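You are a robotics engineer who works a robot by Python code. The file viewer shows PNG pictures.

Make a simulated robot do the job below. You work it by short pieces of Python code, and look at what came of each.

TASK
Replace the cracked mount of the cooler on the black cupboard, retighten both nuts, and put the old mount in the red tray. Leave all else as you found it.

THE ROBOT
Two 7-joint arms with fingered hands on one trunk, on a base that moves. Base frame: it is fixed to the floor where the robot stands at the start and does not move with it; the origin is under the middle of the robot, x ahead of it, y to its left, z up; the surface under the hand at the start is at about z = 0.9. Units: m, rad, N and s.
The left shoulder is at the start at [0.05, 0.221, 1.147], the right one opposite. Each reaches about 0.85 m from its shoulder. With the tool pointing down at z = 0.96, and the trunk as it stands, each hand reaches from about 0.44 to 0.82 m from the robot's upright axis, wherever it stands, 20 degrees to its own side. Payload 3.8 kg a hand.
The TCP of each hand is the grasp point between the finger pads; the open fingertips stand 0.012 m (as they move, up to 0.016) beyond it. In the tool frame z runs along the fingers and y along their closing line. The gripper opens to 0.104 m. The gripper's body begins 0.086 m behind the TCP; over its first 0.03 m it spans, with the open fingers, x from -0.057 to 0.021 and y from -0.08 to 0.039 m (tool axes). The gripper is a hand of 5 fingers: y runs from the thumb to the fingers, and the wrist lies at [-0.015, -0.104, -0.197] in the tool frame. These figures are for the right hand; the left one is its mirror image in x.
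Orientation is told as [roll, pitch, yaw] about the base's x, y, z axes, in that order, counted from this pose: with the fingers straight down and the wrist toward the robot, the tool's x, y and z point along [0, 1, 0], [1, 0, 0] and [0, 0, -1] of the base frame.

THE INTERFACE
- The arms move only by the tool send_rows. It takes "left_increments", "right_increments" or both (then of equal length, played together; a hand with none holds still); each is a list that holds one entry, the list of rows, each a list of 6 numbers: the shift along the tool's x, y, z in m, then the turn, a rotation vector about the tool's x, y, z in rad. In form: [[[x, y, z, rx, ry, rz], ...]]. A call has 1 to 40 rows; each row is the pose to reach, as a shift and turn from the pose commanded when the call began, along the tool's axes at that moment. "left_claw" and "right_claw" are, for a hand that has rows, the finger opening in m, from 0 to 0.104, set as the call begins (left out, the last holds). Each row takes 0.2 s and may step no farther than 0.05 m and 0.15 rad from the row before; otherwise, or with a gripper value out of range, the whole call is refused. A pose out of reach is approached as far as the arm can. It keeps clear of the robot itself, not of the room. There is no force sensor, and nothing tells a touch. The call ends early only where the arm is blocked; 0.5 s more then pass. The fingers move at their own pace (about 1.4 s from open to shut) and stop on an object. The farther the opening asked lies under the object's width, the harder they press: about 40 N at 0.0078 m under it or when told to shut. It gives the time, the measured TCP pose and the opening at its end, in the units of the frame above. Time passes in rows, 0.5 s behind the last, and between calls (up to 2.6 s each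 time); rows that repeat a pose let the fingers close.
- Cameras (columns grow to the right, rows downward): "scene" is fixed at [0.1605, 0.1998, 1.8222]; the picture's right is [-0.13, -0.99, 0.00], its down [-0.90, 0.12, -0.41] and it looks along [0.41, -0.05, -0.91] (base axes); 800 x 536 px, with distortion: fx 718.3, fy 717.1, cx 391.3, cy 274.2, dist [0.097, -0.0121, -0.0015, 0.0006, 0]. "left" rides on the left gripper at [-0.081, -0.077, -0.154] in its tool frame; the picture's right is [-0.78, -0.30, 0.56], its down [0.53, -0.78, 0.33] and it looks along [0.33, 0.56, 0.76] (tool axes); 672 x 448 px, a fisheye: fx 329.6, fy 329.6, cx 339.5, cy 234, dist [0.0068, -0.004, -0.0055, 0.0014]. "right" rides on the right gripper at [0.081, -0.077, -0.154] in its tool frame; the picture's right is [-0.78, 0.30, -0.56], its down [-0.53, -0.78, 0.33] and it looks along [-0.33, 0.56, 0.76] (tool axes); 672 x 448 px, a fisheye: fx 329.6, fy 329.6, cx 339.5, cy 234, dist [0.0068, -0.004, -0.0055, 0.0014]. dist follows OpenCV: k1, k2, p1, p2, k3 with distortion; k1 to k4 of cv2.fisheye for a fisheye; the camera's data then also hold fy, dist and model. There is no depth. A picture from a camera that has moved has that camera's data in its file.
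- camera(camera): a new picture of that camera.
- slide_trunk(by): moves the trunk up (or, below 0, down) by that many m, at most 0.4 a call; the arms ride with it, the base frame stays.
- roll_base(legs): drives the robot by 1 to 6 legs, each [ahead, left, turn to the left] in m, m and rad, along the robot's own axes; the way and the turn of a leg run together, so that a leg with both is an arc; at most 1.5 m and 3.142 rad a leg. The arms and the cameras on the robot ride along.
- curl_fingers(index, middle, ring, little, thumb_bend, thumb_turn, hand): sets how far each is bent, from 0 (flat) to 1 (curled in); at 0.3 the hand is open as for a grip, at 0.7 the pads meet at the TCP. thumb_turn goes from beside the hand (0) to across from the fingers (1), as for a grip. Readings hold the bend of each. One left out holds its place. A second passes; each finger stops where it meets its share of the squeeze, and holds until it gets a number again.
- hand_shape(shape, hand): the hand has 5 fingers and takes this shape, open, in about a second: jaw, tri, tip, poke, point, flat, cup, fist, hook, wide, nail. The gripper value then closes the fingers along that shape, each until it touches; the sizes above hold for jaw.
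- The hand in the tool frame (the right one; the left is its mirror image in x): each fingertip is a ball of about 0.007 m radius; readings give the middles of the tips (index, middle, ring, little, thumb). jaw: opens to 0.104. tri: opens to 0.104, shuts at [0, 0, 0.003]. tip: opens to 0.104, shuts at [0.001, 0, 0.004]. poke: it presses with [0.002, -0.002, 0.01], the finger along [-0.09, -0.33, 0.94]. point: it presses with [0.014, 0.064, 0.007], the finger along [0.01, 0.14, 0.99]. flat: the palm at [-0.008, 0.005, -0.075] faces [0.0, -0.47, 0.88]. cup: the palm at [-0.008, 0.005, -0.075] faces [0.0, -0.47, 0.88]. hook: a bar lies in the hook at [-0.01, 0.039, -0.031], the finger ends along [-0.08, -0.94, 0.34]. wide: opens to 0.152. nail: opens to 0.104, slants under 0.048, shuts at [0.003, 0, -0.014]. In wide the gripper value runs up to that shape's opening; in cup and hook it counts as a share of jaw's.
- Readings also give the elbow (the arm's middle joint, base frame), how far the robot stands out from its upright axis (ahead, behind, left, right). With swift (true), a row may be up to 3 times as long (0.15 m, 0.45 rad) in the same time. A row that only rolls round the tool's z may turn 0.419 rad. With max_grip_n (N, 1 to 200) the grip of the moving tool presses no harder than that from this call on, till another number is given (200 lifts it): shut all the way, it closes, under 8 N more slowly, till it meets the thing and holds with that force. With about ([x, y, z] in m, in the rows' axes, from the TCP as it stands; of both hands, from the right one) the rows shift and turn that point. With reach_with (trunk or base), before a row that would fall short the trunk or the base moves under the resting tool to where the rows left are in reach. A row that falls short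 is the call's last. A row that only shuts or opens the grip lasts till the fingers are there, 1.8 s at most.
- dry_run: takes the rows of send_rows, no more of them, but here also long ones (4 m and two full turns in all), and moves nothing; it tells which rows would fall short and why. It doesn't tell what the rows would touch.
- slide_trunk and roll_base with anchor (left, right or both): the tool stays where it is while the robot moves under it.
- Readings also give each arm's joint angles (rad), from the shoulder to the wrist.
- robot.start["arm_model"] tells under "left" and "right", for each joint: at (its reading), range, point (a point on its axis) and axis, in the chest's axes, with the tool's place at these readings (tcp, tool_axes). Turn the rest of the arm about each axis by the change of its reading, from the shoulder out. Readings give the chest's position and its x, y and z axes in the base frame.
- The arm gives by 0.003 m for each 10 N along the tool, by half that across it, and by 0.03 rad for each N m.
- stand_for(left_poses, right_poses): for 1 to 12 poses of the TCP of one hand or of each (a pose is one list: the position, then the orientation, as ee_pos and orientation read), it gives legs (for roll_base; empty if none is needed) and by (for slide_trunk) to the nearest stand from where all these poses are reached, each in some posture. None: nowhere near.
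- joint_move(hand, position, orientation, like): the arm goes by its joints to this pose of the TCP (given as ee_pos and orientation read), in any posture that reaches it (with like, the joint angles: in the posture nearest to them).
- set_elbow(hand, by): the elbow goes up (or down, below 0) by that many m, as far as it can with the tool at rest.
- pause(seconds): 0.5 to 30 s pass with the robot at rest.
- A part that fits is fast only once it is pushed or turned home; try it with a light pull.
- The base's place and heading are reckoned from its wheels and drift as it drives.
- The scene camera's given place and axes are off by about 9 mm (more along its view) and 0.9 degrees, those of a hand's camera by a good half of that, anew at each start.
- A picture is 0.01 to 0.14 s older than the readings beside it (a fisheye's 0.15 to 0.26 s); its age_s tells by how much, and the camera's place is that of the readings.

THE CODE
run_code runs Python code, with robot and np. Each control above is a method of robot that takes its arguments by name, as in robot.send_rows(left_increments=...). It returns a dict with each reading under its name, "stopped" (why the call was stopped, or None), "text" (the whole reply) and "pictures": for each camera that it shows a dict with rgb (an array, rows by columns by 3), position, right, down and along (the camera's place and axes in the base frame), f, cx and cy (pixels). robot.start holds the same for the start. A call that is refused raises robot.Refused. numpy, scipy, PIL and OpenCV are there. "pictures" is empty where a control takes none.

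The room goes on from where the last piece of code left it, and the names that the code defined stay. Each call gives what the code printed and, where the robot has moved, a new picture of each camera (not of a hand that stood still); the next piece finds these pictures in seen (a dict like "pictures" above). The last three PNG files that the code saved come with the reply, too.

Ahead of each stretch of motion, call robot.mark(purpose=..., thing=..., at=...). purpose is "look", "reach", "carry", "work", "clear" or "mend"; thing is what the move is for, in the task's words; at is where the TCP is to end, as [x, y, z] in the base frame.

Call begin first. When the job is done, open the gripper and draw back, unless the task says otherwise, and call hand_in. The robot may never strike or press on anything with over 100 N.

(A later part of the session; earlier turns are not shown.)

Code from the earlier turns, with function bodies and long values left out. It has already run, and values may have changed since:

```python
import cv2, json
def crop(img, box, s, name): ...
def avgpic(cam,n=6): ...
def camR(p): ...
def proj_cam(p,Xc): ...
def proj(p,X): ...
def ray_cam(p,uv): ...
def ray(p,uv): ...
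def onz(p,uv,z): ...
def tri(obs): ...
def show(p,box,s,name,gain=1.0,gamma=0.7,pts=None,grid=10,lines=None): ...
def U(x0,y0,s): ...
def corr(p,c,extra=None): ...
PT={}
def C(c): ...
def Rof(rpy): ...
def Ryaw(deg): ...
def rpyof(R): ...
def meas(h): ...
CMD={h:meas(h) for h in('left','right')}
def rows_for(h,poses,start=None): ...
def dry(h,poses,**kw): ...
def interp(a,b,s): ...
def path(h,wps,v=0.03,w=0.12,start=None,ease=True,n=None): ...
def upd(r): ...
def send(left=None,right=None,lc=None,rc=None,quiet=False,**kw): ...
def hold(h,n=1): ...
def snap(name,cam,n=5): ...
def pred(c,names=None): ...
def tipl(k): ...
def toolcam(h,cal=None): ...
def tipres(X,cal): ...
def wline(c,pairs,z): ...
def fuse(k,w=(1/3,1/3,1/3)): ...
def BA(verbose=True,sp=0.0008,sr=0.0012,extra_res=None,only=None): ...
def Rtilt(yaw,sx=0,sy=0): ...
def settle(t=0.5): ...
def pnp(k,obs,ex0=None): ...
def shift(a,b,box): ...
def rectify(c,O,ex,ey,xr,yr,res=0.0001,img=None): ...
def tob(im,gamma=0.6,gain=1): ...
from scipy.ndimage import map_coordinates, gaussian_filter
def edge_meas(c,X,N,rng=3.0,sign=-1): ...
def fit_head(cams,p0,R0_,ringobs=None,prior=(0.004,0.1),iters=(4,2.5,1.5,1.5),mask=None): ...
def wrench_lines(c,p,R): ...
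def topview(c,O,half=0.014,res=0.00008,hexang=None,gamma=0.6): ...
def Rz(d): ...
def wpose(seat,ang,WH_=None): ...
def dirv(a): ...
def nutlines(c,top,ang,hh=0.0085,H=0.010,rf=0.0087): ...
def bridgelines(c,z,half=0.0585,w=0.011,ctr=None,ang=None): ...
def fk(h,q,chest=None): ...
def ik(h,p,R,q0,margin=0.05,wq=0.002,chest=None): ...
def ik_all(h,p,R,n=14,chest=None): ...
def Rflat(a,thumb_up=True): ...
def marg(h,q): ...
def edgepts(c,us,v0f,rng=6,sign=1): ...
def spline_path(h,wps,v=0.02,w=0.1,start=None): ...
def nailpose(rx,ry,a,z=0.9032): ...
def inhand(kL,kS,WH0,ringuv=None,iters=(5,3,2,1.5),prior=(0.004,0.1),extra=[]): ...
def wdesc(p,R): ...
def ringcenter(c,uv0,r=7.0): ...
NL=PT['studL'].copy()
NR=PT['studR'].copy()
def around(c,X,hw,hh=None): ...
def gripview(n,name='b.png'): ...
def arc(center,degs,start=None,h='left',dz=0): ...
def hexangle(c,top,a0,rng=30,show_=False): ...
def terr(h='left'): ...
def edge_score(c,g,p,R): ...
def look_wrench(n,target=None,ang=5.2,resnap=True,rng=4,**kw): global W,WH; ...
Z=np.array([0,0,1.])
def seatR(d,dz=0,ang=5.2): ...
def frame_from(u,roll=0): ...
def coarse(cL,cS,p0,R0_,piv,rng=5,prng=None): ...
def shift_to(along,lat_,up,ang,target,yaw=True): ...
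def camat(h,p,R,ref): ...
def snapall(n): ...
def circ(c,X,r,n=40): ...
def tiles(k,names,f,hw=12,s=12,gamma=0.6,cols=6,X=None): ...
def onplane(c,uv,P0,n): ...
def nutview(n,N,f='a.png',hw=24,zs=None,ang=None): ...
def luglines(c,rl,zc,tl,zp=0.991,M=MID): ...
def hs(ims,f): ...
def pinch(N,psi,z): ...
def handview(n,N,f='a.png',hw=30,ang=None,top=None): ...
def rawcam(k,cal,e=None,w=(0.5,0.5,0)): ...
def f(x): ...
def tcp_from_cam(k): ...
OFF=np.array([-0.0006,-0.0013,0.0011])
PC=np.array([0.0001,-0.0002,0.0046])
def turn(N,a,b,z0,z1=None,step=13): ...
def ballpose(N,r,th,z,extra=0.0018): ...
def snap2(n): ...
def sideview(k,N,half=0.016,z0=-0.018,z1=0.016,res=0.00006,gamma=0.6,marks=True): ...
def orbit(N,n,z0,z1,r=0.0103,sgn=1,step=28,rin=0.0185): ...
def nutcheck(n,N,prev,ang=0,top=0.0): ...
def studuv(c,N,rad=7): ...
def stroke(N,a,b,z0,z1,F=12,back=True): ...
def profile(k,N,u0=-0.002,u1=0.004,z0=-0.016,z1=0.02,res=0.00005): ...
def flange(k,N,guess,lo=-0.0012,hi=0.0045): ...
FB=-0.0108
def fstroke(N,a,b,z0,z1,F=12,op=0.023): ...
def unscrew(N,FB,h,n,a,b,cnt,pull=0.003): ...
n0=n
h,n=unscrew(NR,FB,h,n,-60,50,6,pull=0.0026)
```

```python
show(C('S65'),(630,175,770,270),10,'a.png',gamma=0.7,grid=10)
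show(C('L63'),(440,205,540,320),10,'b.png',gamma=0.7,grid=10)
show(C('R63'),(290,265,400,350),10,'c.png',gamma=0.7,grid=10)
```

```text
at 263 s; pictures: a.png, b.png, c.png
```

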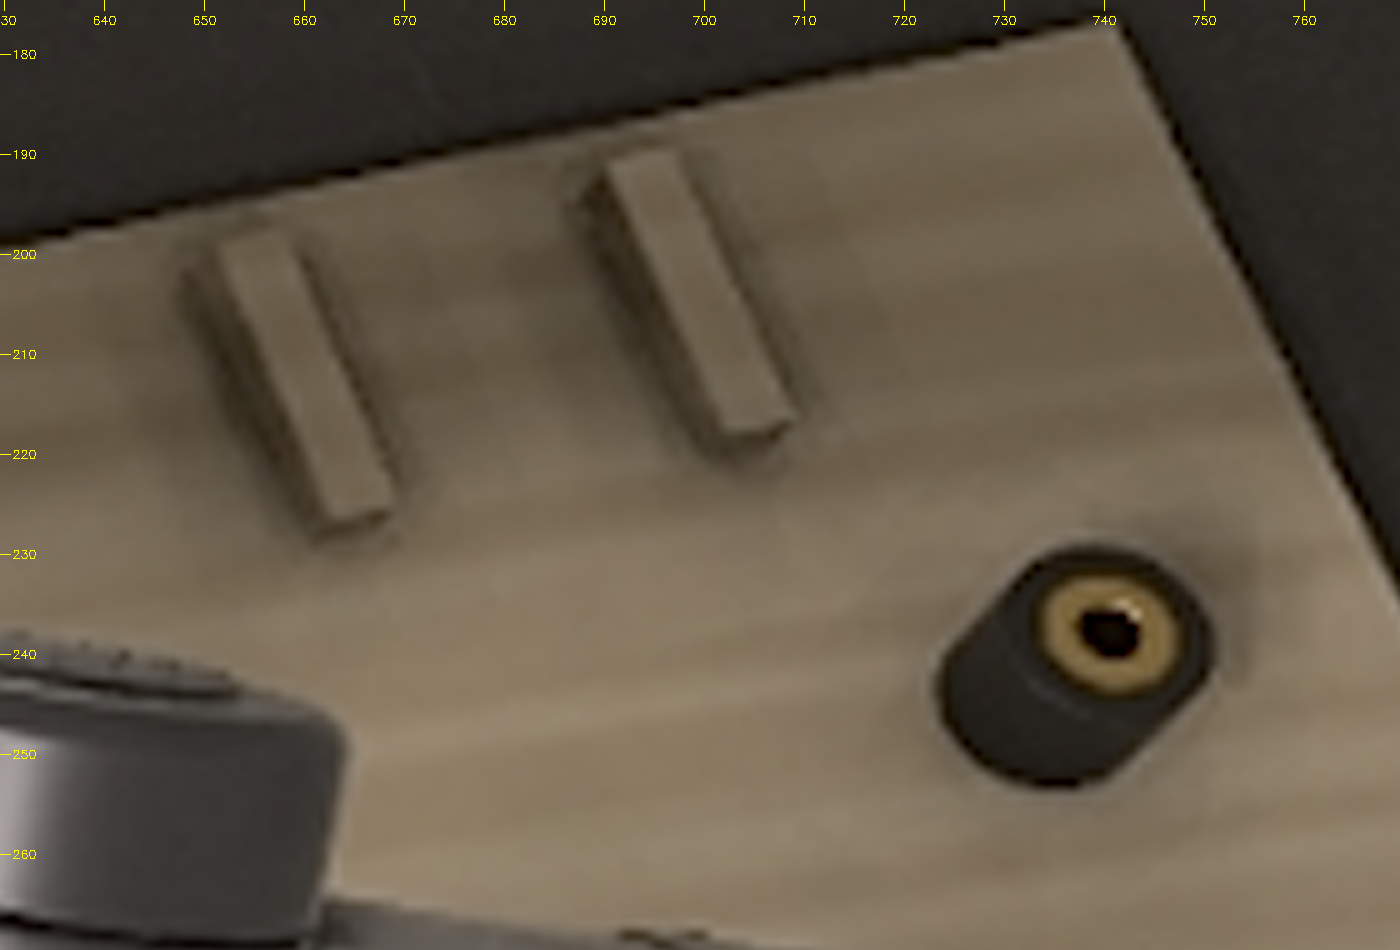

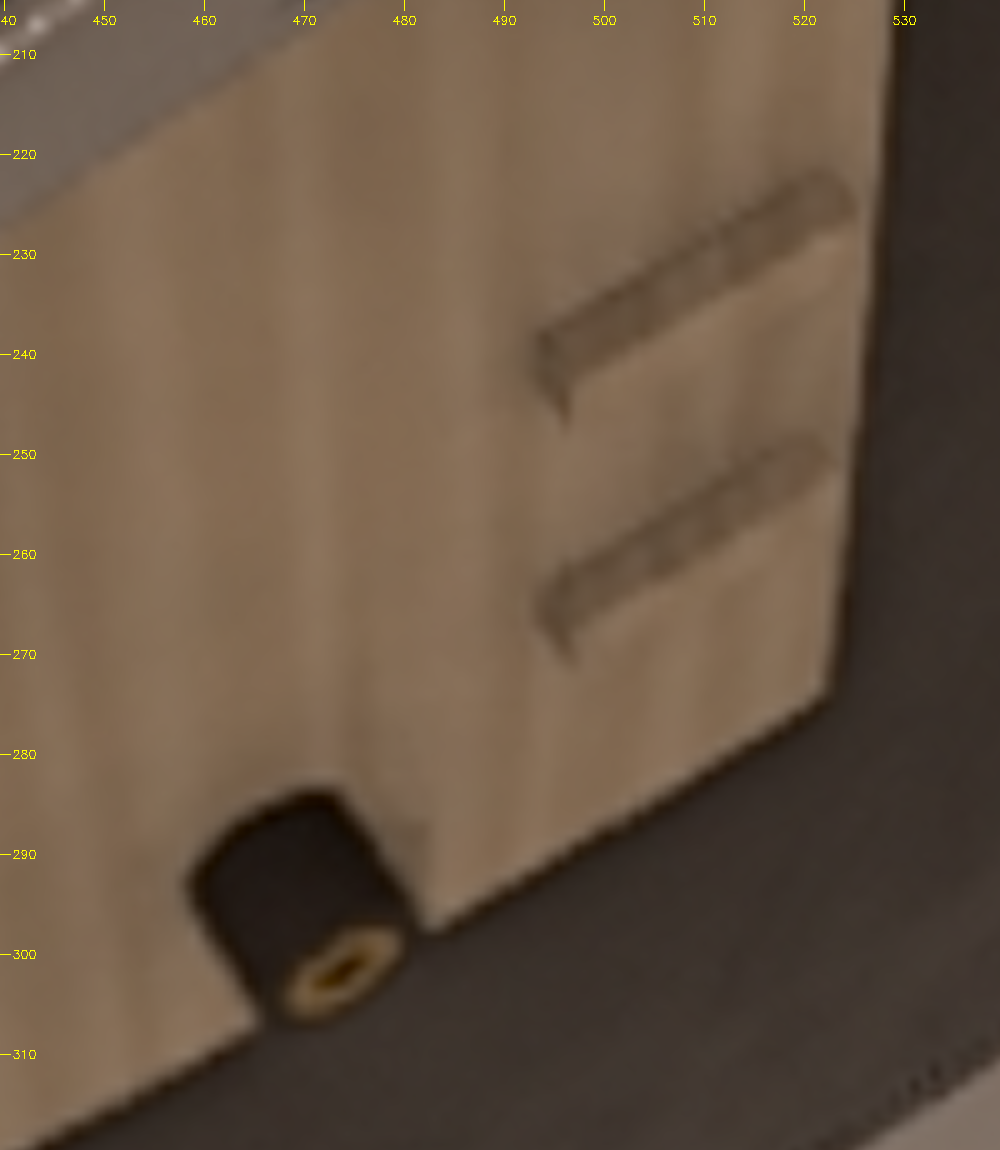

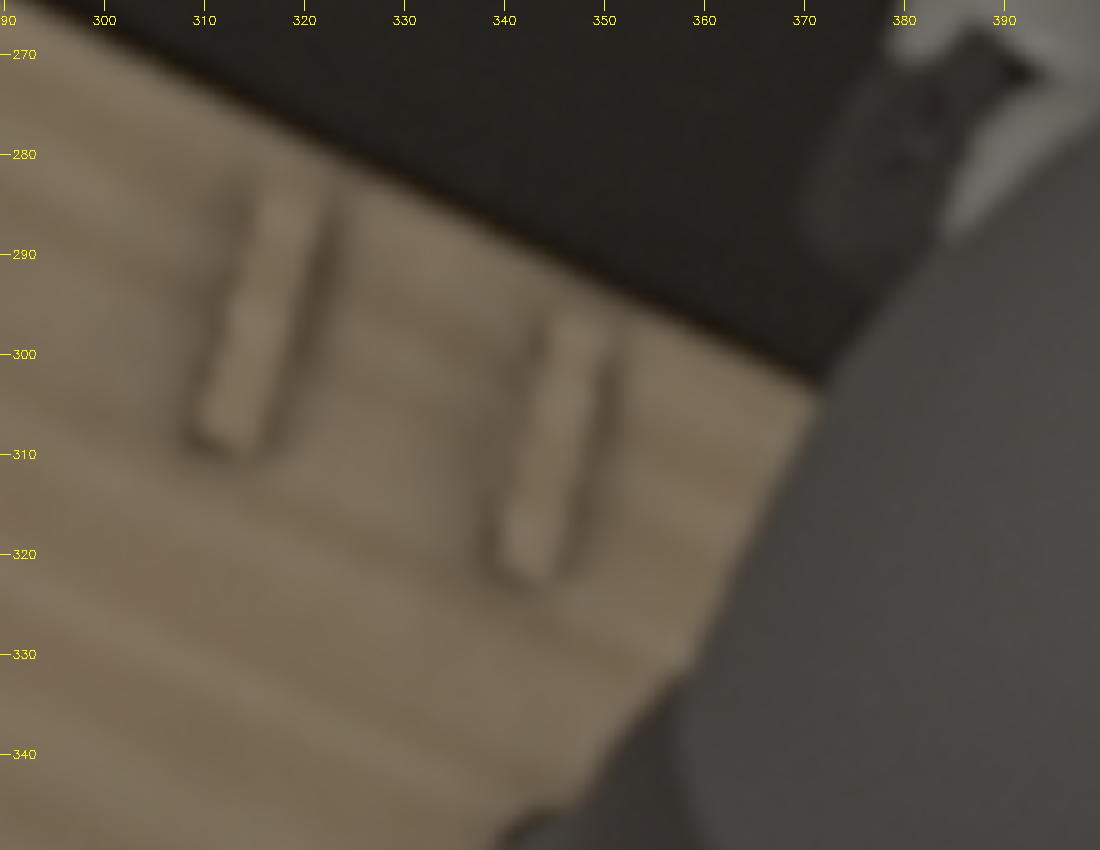

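```python
cS,cl,cr=C('S65'),C('L63'),C('R63')
T={'b1FL':[(cS,(661.8,227.0)),(cl,(496.3,243.3)),(cr,(309.7,307.5))],'b1BL':[(cS,(651.2,198.6)),(cl,(525.3,226.6)),(cr,(315.7,282.5))],
'b1FR':[(cS,(669.2,225.4)),(cr,(314.7,310.3))],
'b2FL':[(cS,(701.8,218.2)),(cl,(496.3,268.0)),(cr,(339.3,321.0))],'b2BL':[(cS,(690.2,190.3)),(cl,(523.0,251.6)),(cr,(344.7,296.0))],
'spare':[(cS,(740.6,237.9)),(cl,(473.9,301.9)),(C('L64'),(515.3,332.3)),(C('R64'),(473.0,418.0))][:3],'boardBR':[(cS,(741.2,176.6)),(cl,(522.5,274.2))]}
for k,o in T.items():
    X,res=tri(o);PT[k]=X;print(k,np.round(X,4),res)
SP=PT['spare']
p0,R0_=CMD['right']
ZB=0.912
NA=np.array([0.512,-0.195,ZB]);NB=np.array([0.516,-0.245,ZB])
w=[(p0+0.012*Z,R0_),(p0+0.03*Z+[0,-0.01,0],Ryaw(46)),(np.array([0.522,-0.12,1.015]),Ryaw(18)),pinch(NA,5,ZB+0.035),pinch(NA,5,ZB+0.013)]
ps=[(p0+0.002*Z,R0_),(p0+0.006*Z,R0_)]+spline_path('right',w,v=0.025,w=0.12,start=(p0+0.006*Z,R0_));print(len(ps))
robot.mark(purpose='carry',thing='right nut to the board',at=[float(x) for x in pinch(NA,5,ZB+0.007)[0]])
r=send(right=ps);r=settle(0.5);print(r['right_fingertips'],r['right_grip_width'])
snap2(84);handview(84,NA+0.012*Z)
hs([sideview('L84',NR,half=0.016),topview(C('S84'),NR,half=0.02,res=0.00007)],'b.png')
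```

```text
b1FL [ 0.5755 -0.2208  0.9208] [array([-0.3, -0. ]), array([ 1.2, -0.5]), array([-0. ,  1.2])]
b1BL [ 0.6183 -0.2162  0.9217] [array([-1. ,  1.6]), array([ 1.3, -0.5]), array([1.3, 0.4])]
b1FR [ 0.5754 -0.2289  0.9241] [array([-0.8, -0.2]), array([0.5, 0.6])]
b2FL [ 0.5809 -0.2767  0.9206] [array([-0.7,  0.7]), array([ 1.2, -0.5]), array([0.5, 0.9])]
b2BL [ 0.6254 -0.2732  0.9196] [array([-1.2,  1.5]), array([ 1.1, -0.5]), array([1.3, 0.6])]
spare [ 0.5402 -0.3129  0.9319] [array([0.3, 0.4]), array([ 0.4, -0.6]), array([-0. ,  0.3])]
boardBR [ 0.6437 -0.3553  0.9113] [array([0.2, 0.3]), array([ 0.3, -0.1])]
15
t=266.5 right cmd [ 0.5128 -0.1938  0.9285] [0. 0. 5.] err mm [-0.1 -1.8  2.1] deg [0.04 0.18 0.16] grip 0.0102
[[0.0019, 0.0109, 0.0044], [-0.0093, -0.002, -0.0593], [-0.0254, -0.0036, -0.0645], [-0.0372, -0.0059, -0.07], [0.001, -0.012, 0.0024]] 0.0102
at 267 s; pictures: scene, right, a.png, b.png
```

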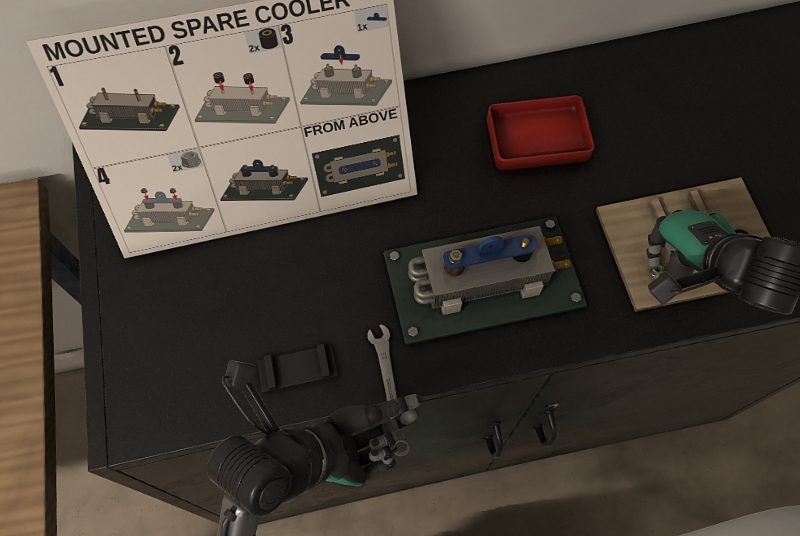

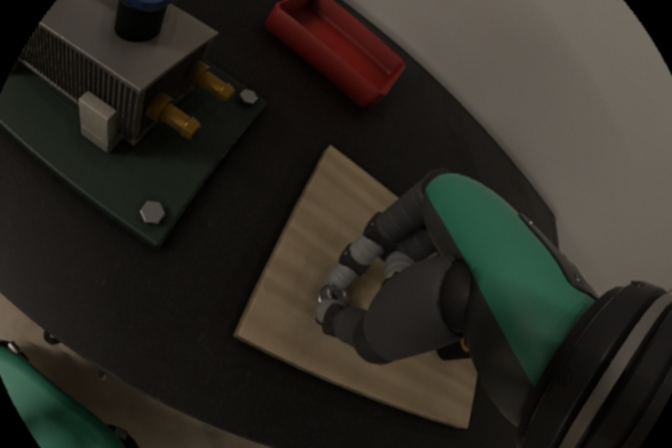

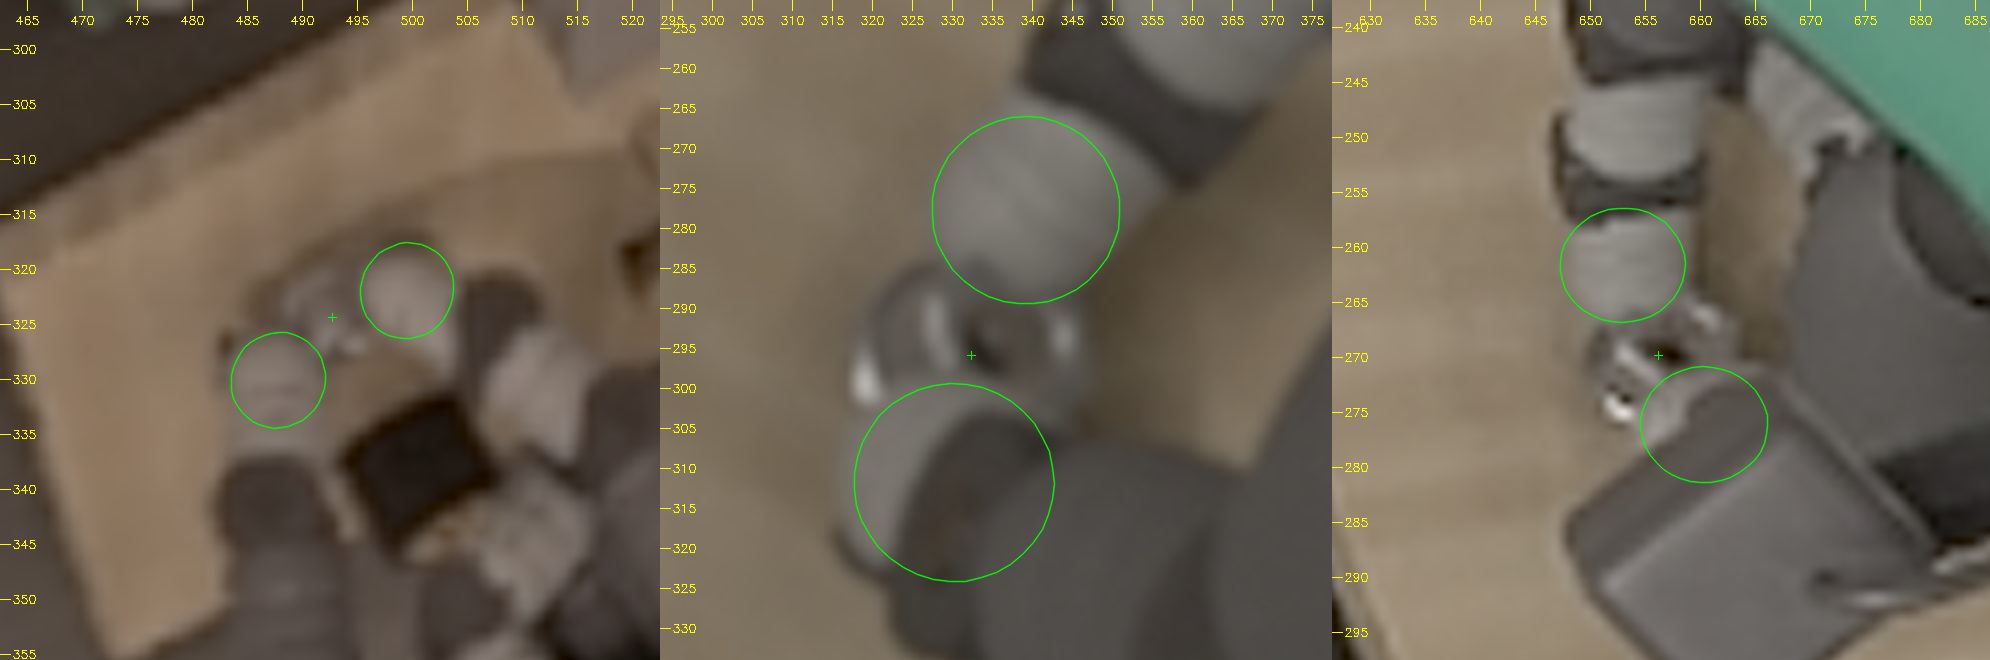

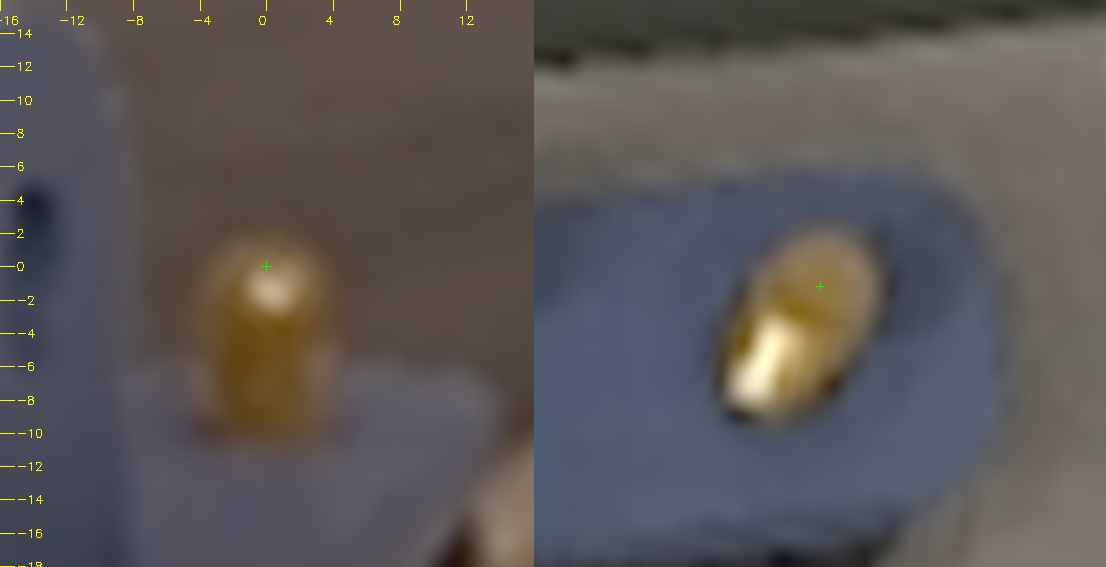

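```python
r=send(right=[pinch(NA,5,ZB+d) for d in(0.0105,0.008,0.0064)])
robot.mark(purpose='clear',thing='right nut',at=[float(x) for x in pinch(NA,5,ZB+0.03)[0]])
r=send(right=hold('right',1)+[pinch(NA,5,ZB+d) for d in(0.009,0.016)],rc=0.024);print(r['right_fingertips'])
snap2(85);handview(85,NA+0.009*Z)
```

```text
t=268.0 right cmd [ 0.5128 -0.1938  0.9219] [0. 0. 5.] err mm [-0.9 -0.7  1.3] deg [0.05 0.06 0.16] grip 0.0102
t=269.8 right cmd [ 0.5128 -0.1938  0.9315] [0. 0. 5.] err mm [-1.4 -2.2  1.9] deg [0.05 0.06 0.16] grip 0.0248
[[-0.0004, 0.0191, 0.0036], [-0.0089, -0.0042, -0.0467], [-0.0256, -0.008, -0.0565], [-0.0361, -0.0076, -0.0618], [0.0002, -0.0204, 0.0034]]
at 270 s; pictures: scene, right, a.png
```

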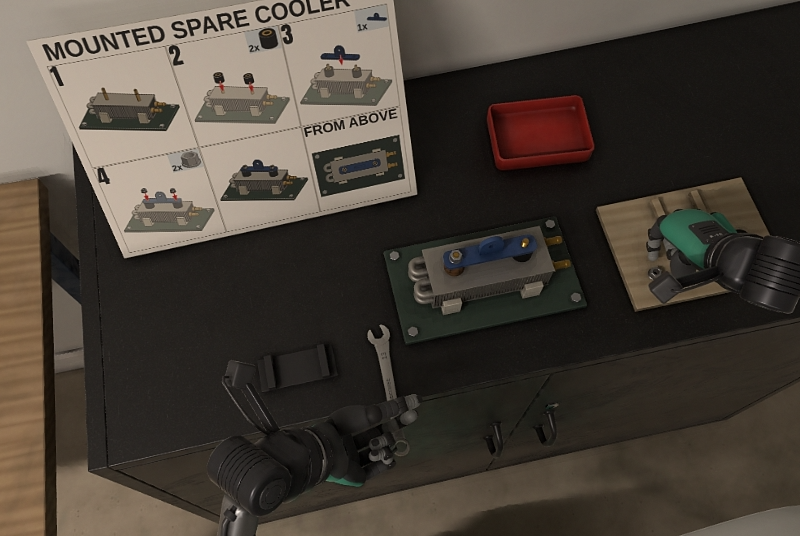

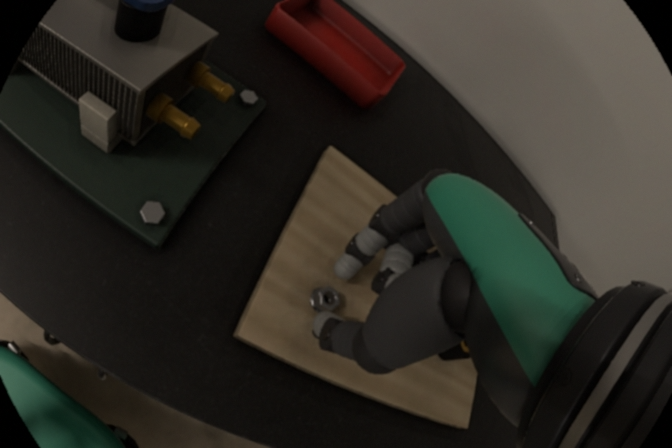

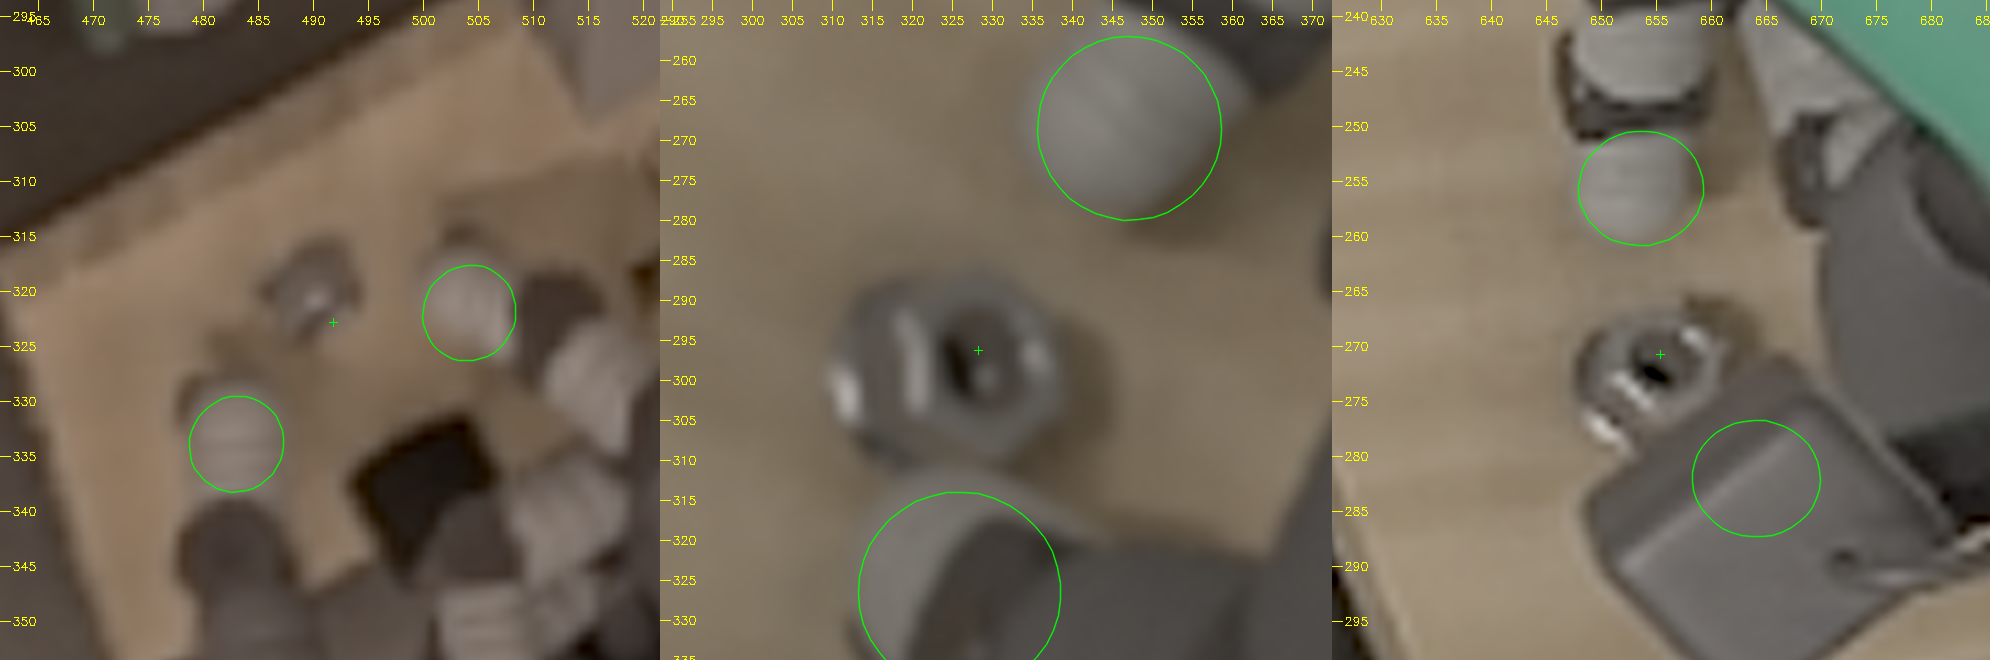

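```python
p0,R0_=CMD['right']
w=[(p0+[0,0.003,0.05],R0_),(np.array([0.518,-0.12,1.04]),Ryaw(-12)),(np.array([0.528,0.02,1.065]),Ryaw(-42)),pinch(NL,-56,1.035),pinch(NL,-57,1.012),pinch(NL,-57,1.003)]
ps=spline_path('right',w,v=0.03,w=0.12);print(len(ps),dry('right',ps)['text'])
robot.mark(purpose='reach',thing='left nut',at=[float(x) for x in pinch(NL,-57,0.9985)[0]])
r=send(right=ps,rc=0.023);r=settle(0.5);print(r['right_fingertips'],r['right_joint angles'])
snap2(86);handview(86,NL,ang=29)
c=C('R86');print('stud seen',np.round((onz(c,studuv(c,NL),NL[2])-NL)*1e3,1))
show(C('L86'),(520,230,640,350),7,'b.png',gamma=0.6)
```

```text
15 every row is in reach
right fingertips at the last pose, as now bent (base frame): [[0.543, 0.061, 1.004], [0.523, 0.075, 1.055], [0.508, 0.069, 1.064], [0.498, 0.064, 1.07], [0.521, 0.094, 1.005]]
t=273.3 right cmd [0.5336 0.0785 1.0065] [  0.   0. -57.] err mm [-1.  -1.6  0.1] deg [-0.25  0.18 -0.18] grip 0.0248
[[-0.0004, 0.0191, 0.0036], [-0.0089, -0.0042, -0.0467], [-0.0256, -0.008, -0.0565], [-0.0374, -0.0075, -0.062], [0.0002, -0.0204, 0.0034]] [1.979, -0.176, -1.744, 1.077, -1.763, 1.888, -1.0]
stud seen [0.7 0.7 0. ]
at 274 s; pictures: scene, right, a.png, b.png
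```

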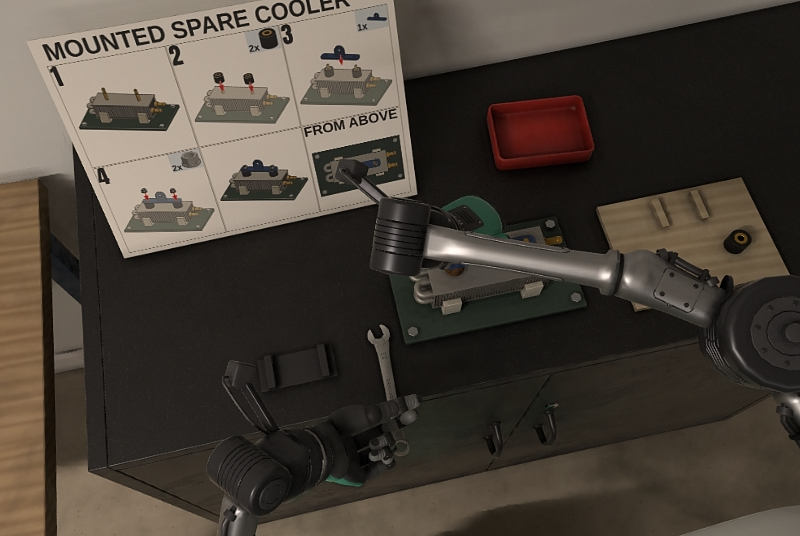

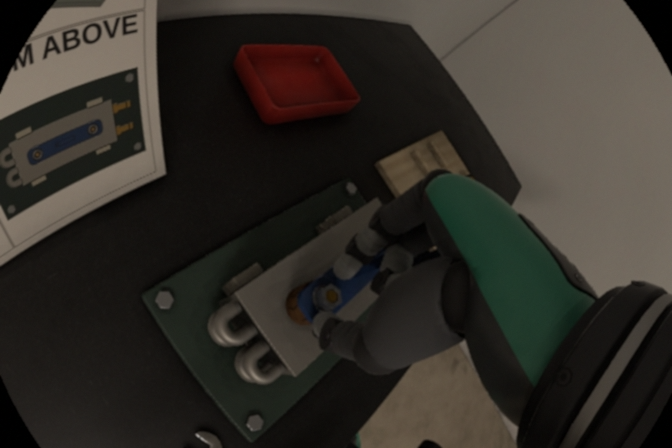

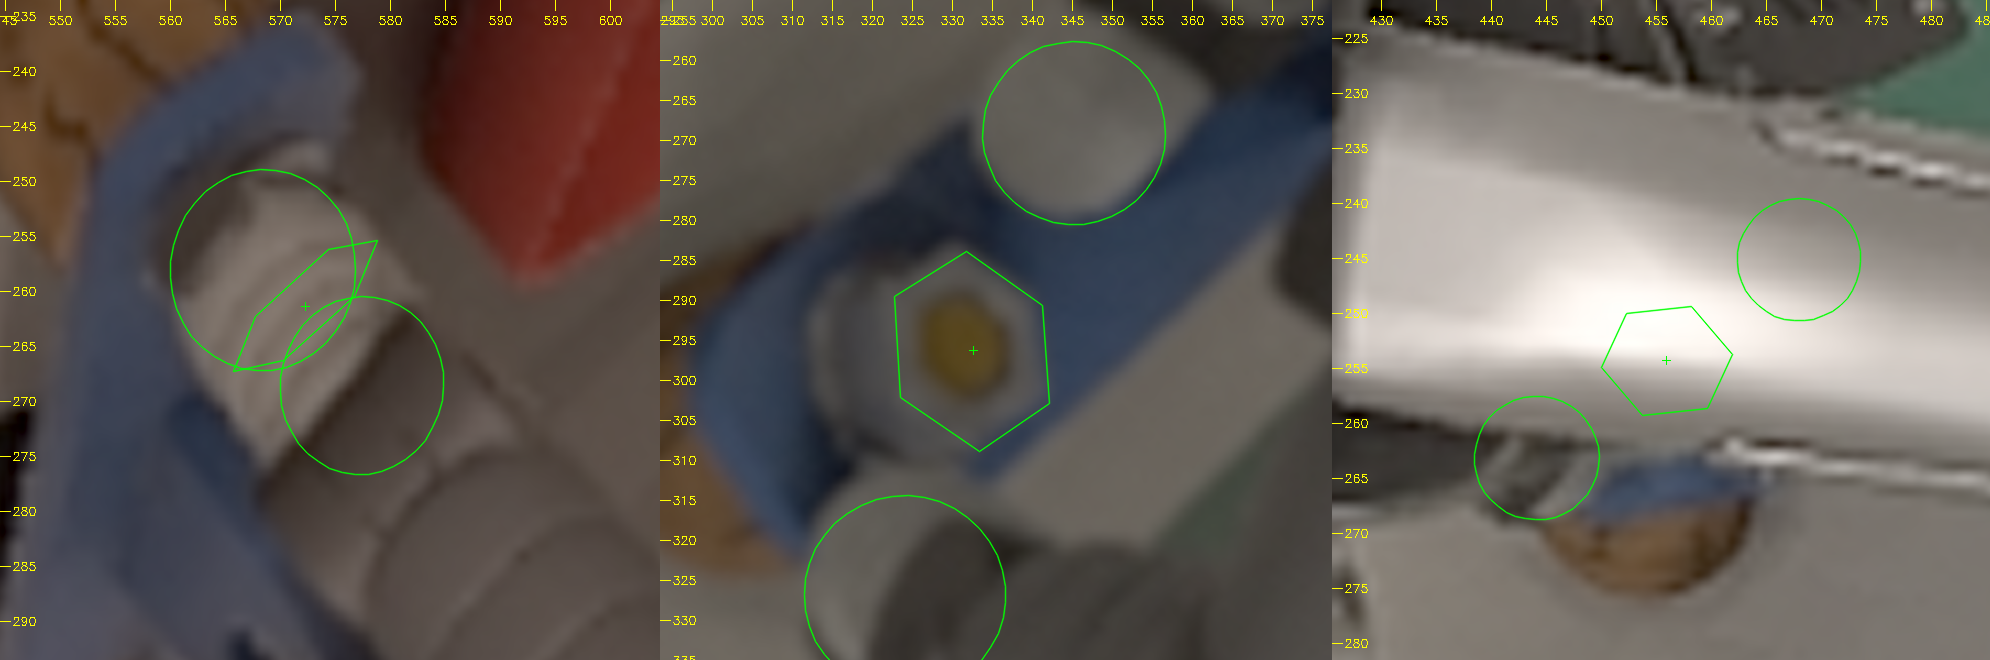

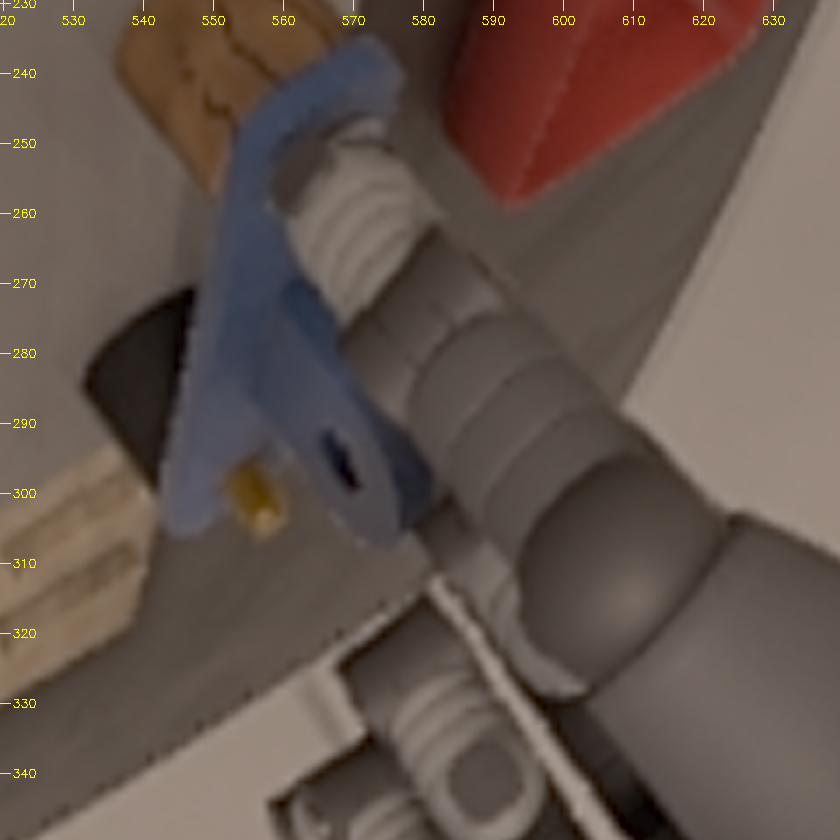

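```python
OFF=np.array([-0.0009,-0.0015,0.0010])
robot.mark(purpose='work',thing='left nut: unscrew it with the fingers',at=[float(x) for x in pinch(NL,56,1.0)[0]])
r=send(right=[pinch(NL,-57,1.0005),pinch(NL,-57,0.9987)])
r=send(right=hold('right',1)+turn(NL,-57,56,0.9987,0.9995,step=15),rc=0.0,max_grip_n=14);print(r['right_fingertips'],r['right_joint angles'])
snap2(87);nutcheck(87,NL,85,top=0.001,ang=26)
FBL=flange('L85',NL,-0.012,hi=0.003);print(FBL,flange('L87',NL,FBL))
```

```text
t=274.4 right cmd [0.5339 0.0787 1.0023] [  0.   0. -57.] err mm [-0.9 -1.7  1.6] deg [-0.19  0.29  0.05] grip 0.0248
t=277.6 right cmd [0.5341 0.079  1.0031] [ 0.  0. 56.] err mm [-3.7 -0.1  6.2] deg [ 0.59 -0.26  0.44] grip 0.005
[[0.0019, 0.0051, 0.0026], [-0.0083, -0.0021, -0.0584], [-0.0244, -0.0057, -0.0651], [-0.0366, -0.0061, -0.0703], [0.005, -0.0066, 0.0007]] [1.824, 0.398, -1.543, 1.552, -1.593, 0.998, -2.932]
-0.012099999999999889 -0.011749999999999879
at 278 s; pictures: scene, right, a.png
```

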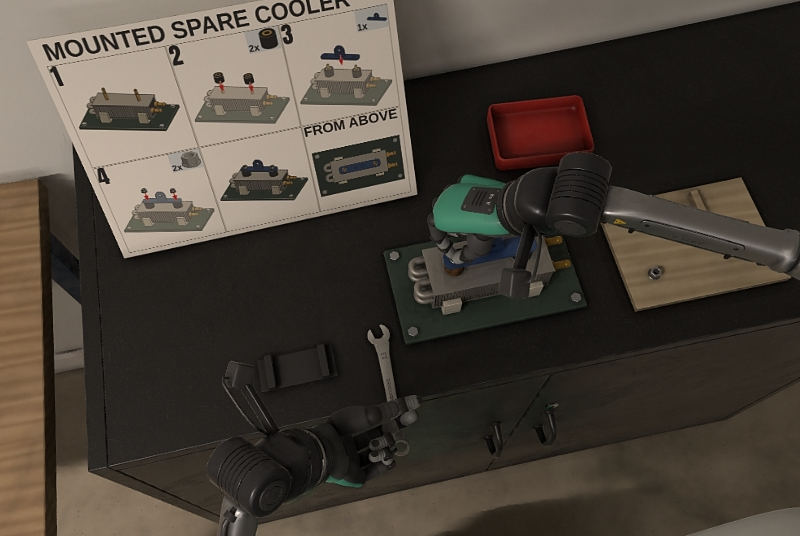

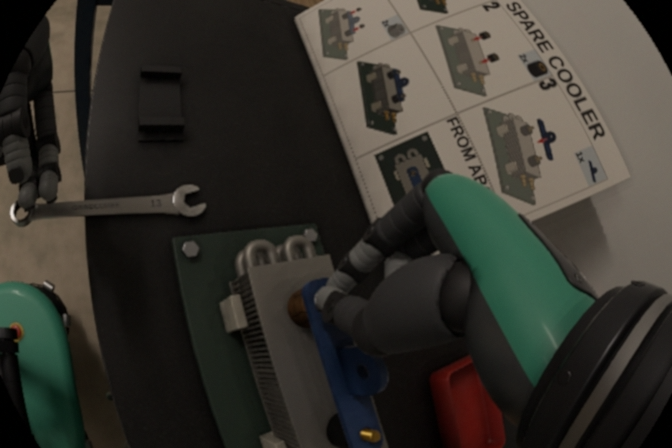

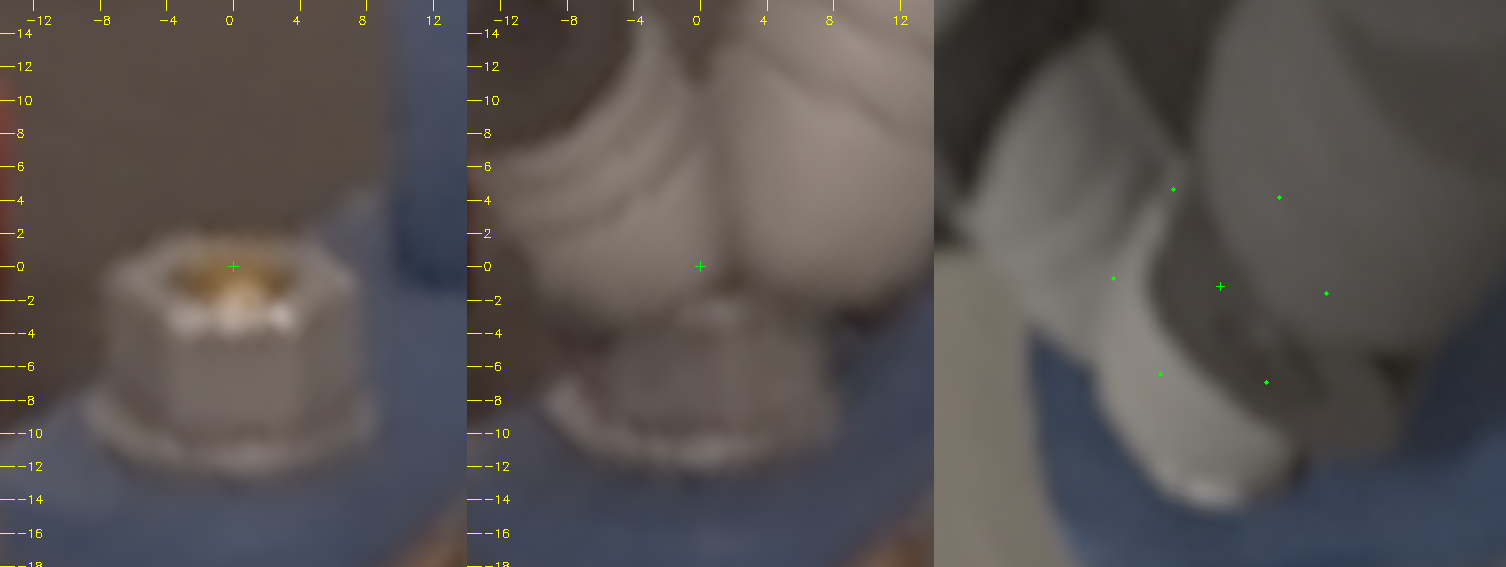

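```python
robot.mark(purpose='mend',thing='left nut: fingers slid off its top',at=[float(x) for x in pinch(NL,0,1.003)[0]])
r=send(right=[pinch(NL,56,1.0045),pinch(NL,55,1.0075)]+turn(NL,55,5,1.0075,1.0075,step=20),rc=0.023);r=settle(0.5);print(r['right_fingertips'])
snap2(88);handview(88,NL,'b.png',ang=29)
c=C('R88');X=onz(c,studuv(c,NL),NL[2]);print('stud seen',np.round((X-NL)*1e3,1))
hs([sideview('L85',NL,half=0.014),sideview('L88',NL,half=0.014),topview(c,X,half=0.02,res=0.00007,hexang=29)],'a.png')
```

```text
t=279.2 right cmd [0.5341 0.0788 1.0111] [0. 0. 5.] err mm [-0.5 -1.2  1.6] deg [-0.1  -0.18 -0.19] grip 0.0242
[[0.0, 0.0195, 0.0034], [-0.0082, -0.0044, -0.0481], [-0.0251, -0.0066, -0.0549], [-0.036, -0.0082, -0.0619], [0.0001, -0.0202, 0.0023]]
stud seen [-0.6  1.3  0. ]
at 280 s; pictures: scene, right, b.png, a.png
```

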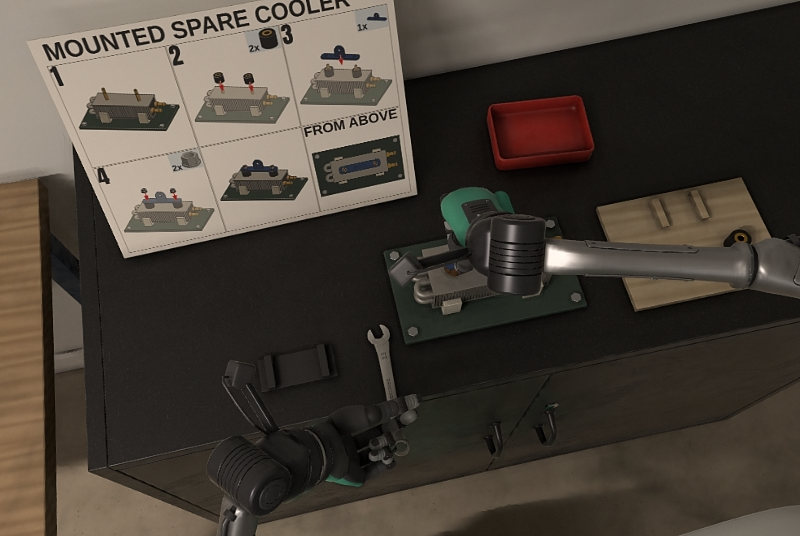

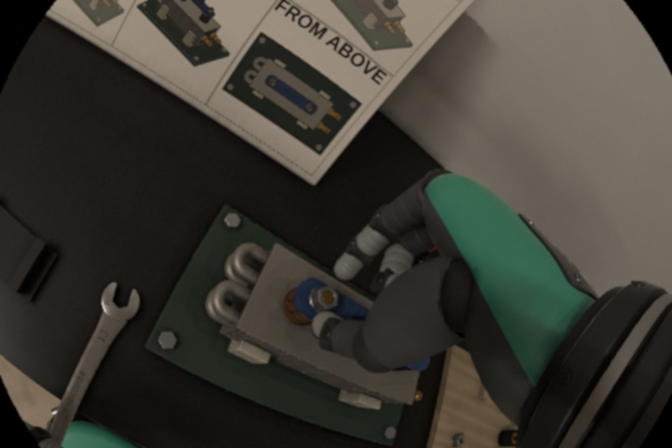

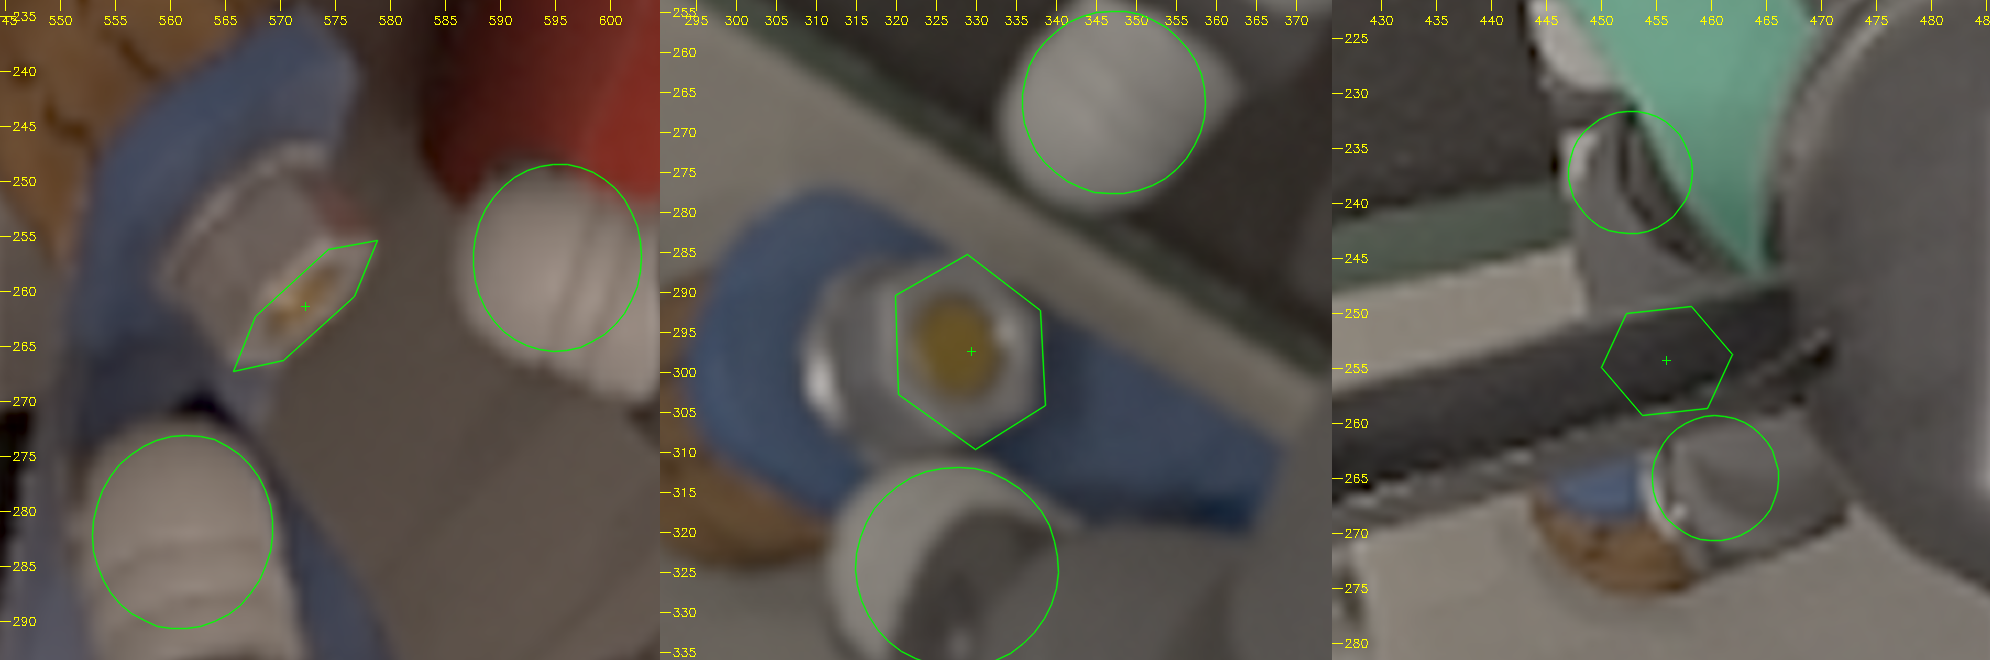

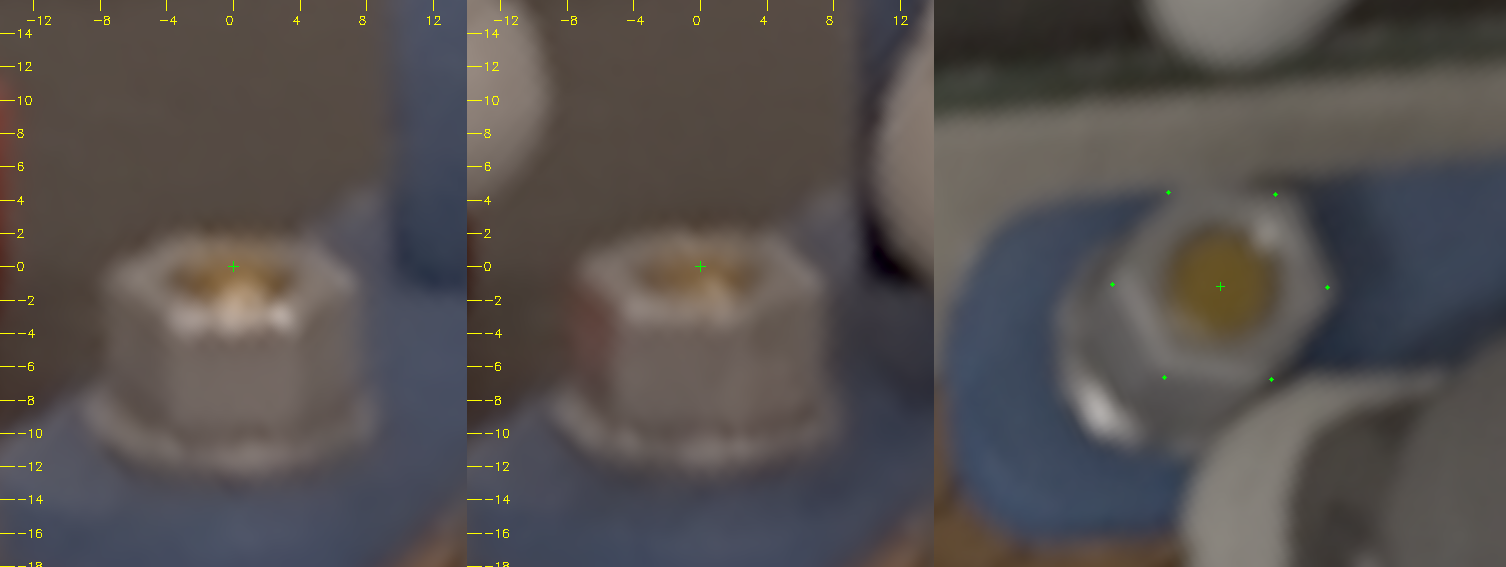

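```python
def unscrew(N,FB,h,n,a,b,cnt,F=9,first=False):
    for i in range(cnt):
        rise=h-FB;z0=max(0.9984,0.9970+rise);pull=0.0006 if rise<0.0031 else 0.0026
        if first and i==0:
            send(right=turn(N,5,a,1.0075,1.0075,step=22)+[pinch(N,a,1.002),pinch(N,a,z0)],quiet=True)
            r=send(right=hold('right',1)+turn(N,a,b,z0,z0+pull,step=17),rc=0.0,max_grip_n=F,quiet=True)
        else: r=fstroke(N,a,b,z0,z0+pull,F=F)
        n+=1;snap2(n);e=(meas('right')[0]-CMD['right'][0])*1e3
        h2=flange(f'L{n}',N,h);print(n,r['t'],'rise %.2f step %.2f'%((h2-FB)*1e3,(h2-h)*1e3),r['right_grip_width'],np.round(e,1))
        d=h2-h;h=h2
        if d>0.001 or d<0.0001 or e[2]>3.8 or r['right_grip_width']<0.006: break
    return h,n
robot.mark(purpose='work',thing='left nut: unscrew it with the fingers',at=[float(x) for x in pinch(NL,54,1.003)[0]])
FBL=-0.01225;h=-0.01175;n=88
h,n=unscrew(NL,FBL,h,n,-57,54,3,first=True)
nutcheck(n,NL,88,top=0.002,ang=22)
```

```text
89 284.3 rise 0.80 step 0.30 0.0109 [-2.1 -0.9  1.4]
90 290.0 rise 1.20 step 0.40 0.0089 [-2.  -3.5  1.8]
91 295.8 rise 1.60 step 0.40 0.0095 [-1.  -1.8  1.8]
at 296 s; pictures: scene, right, a.png
```

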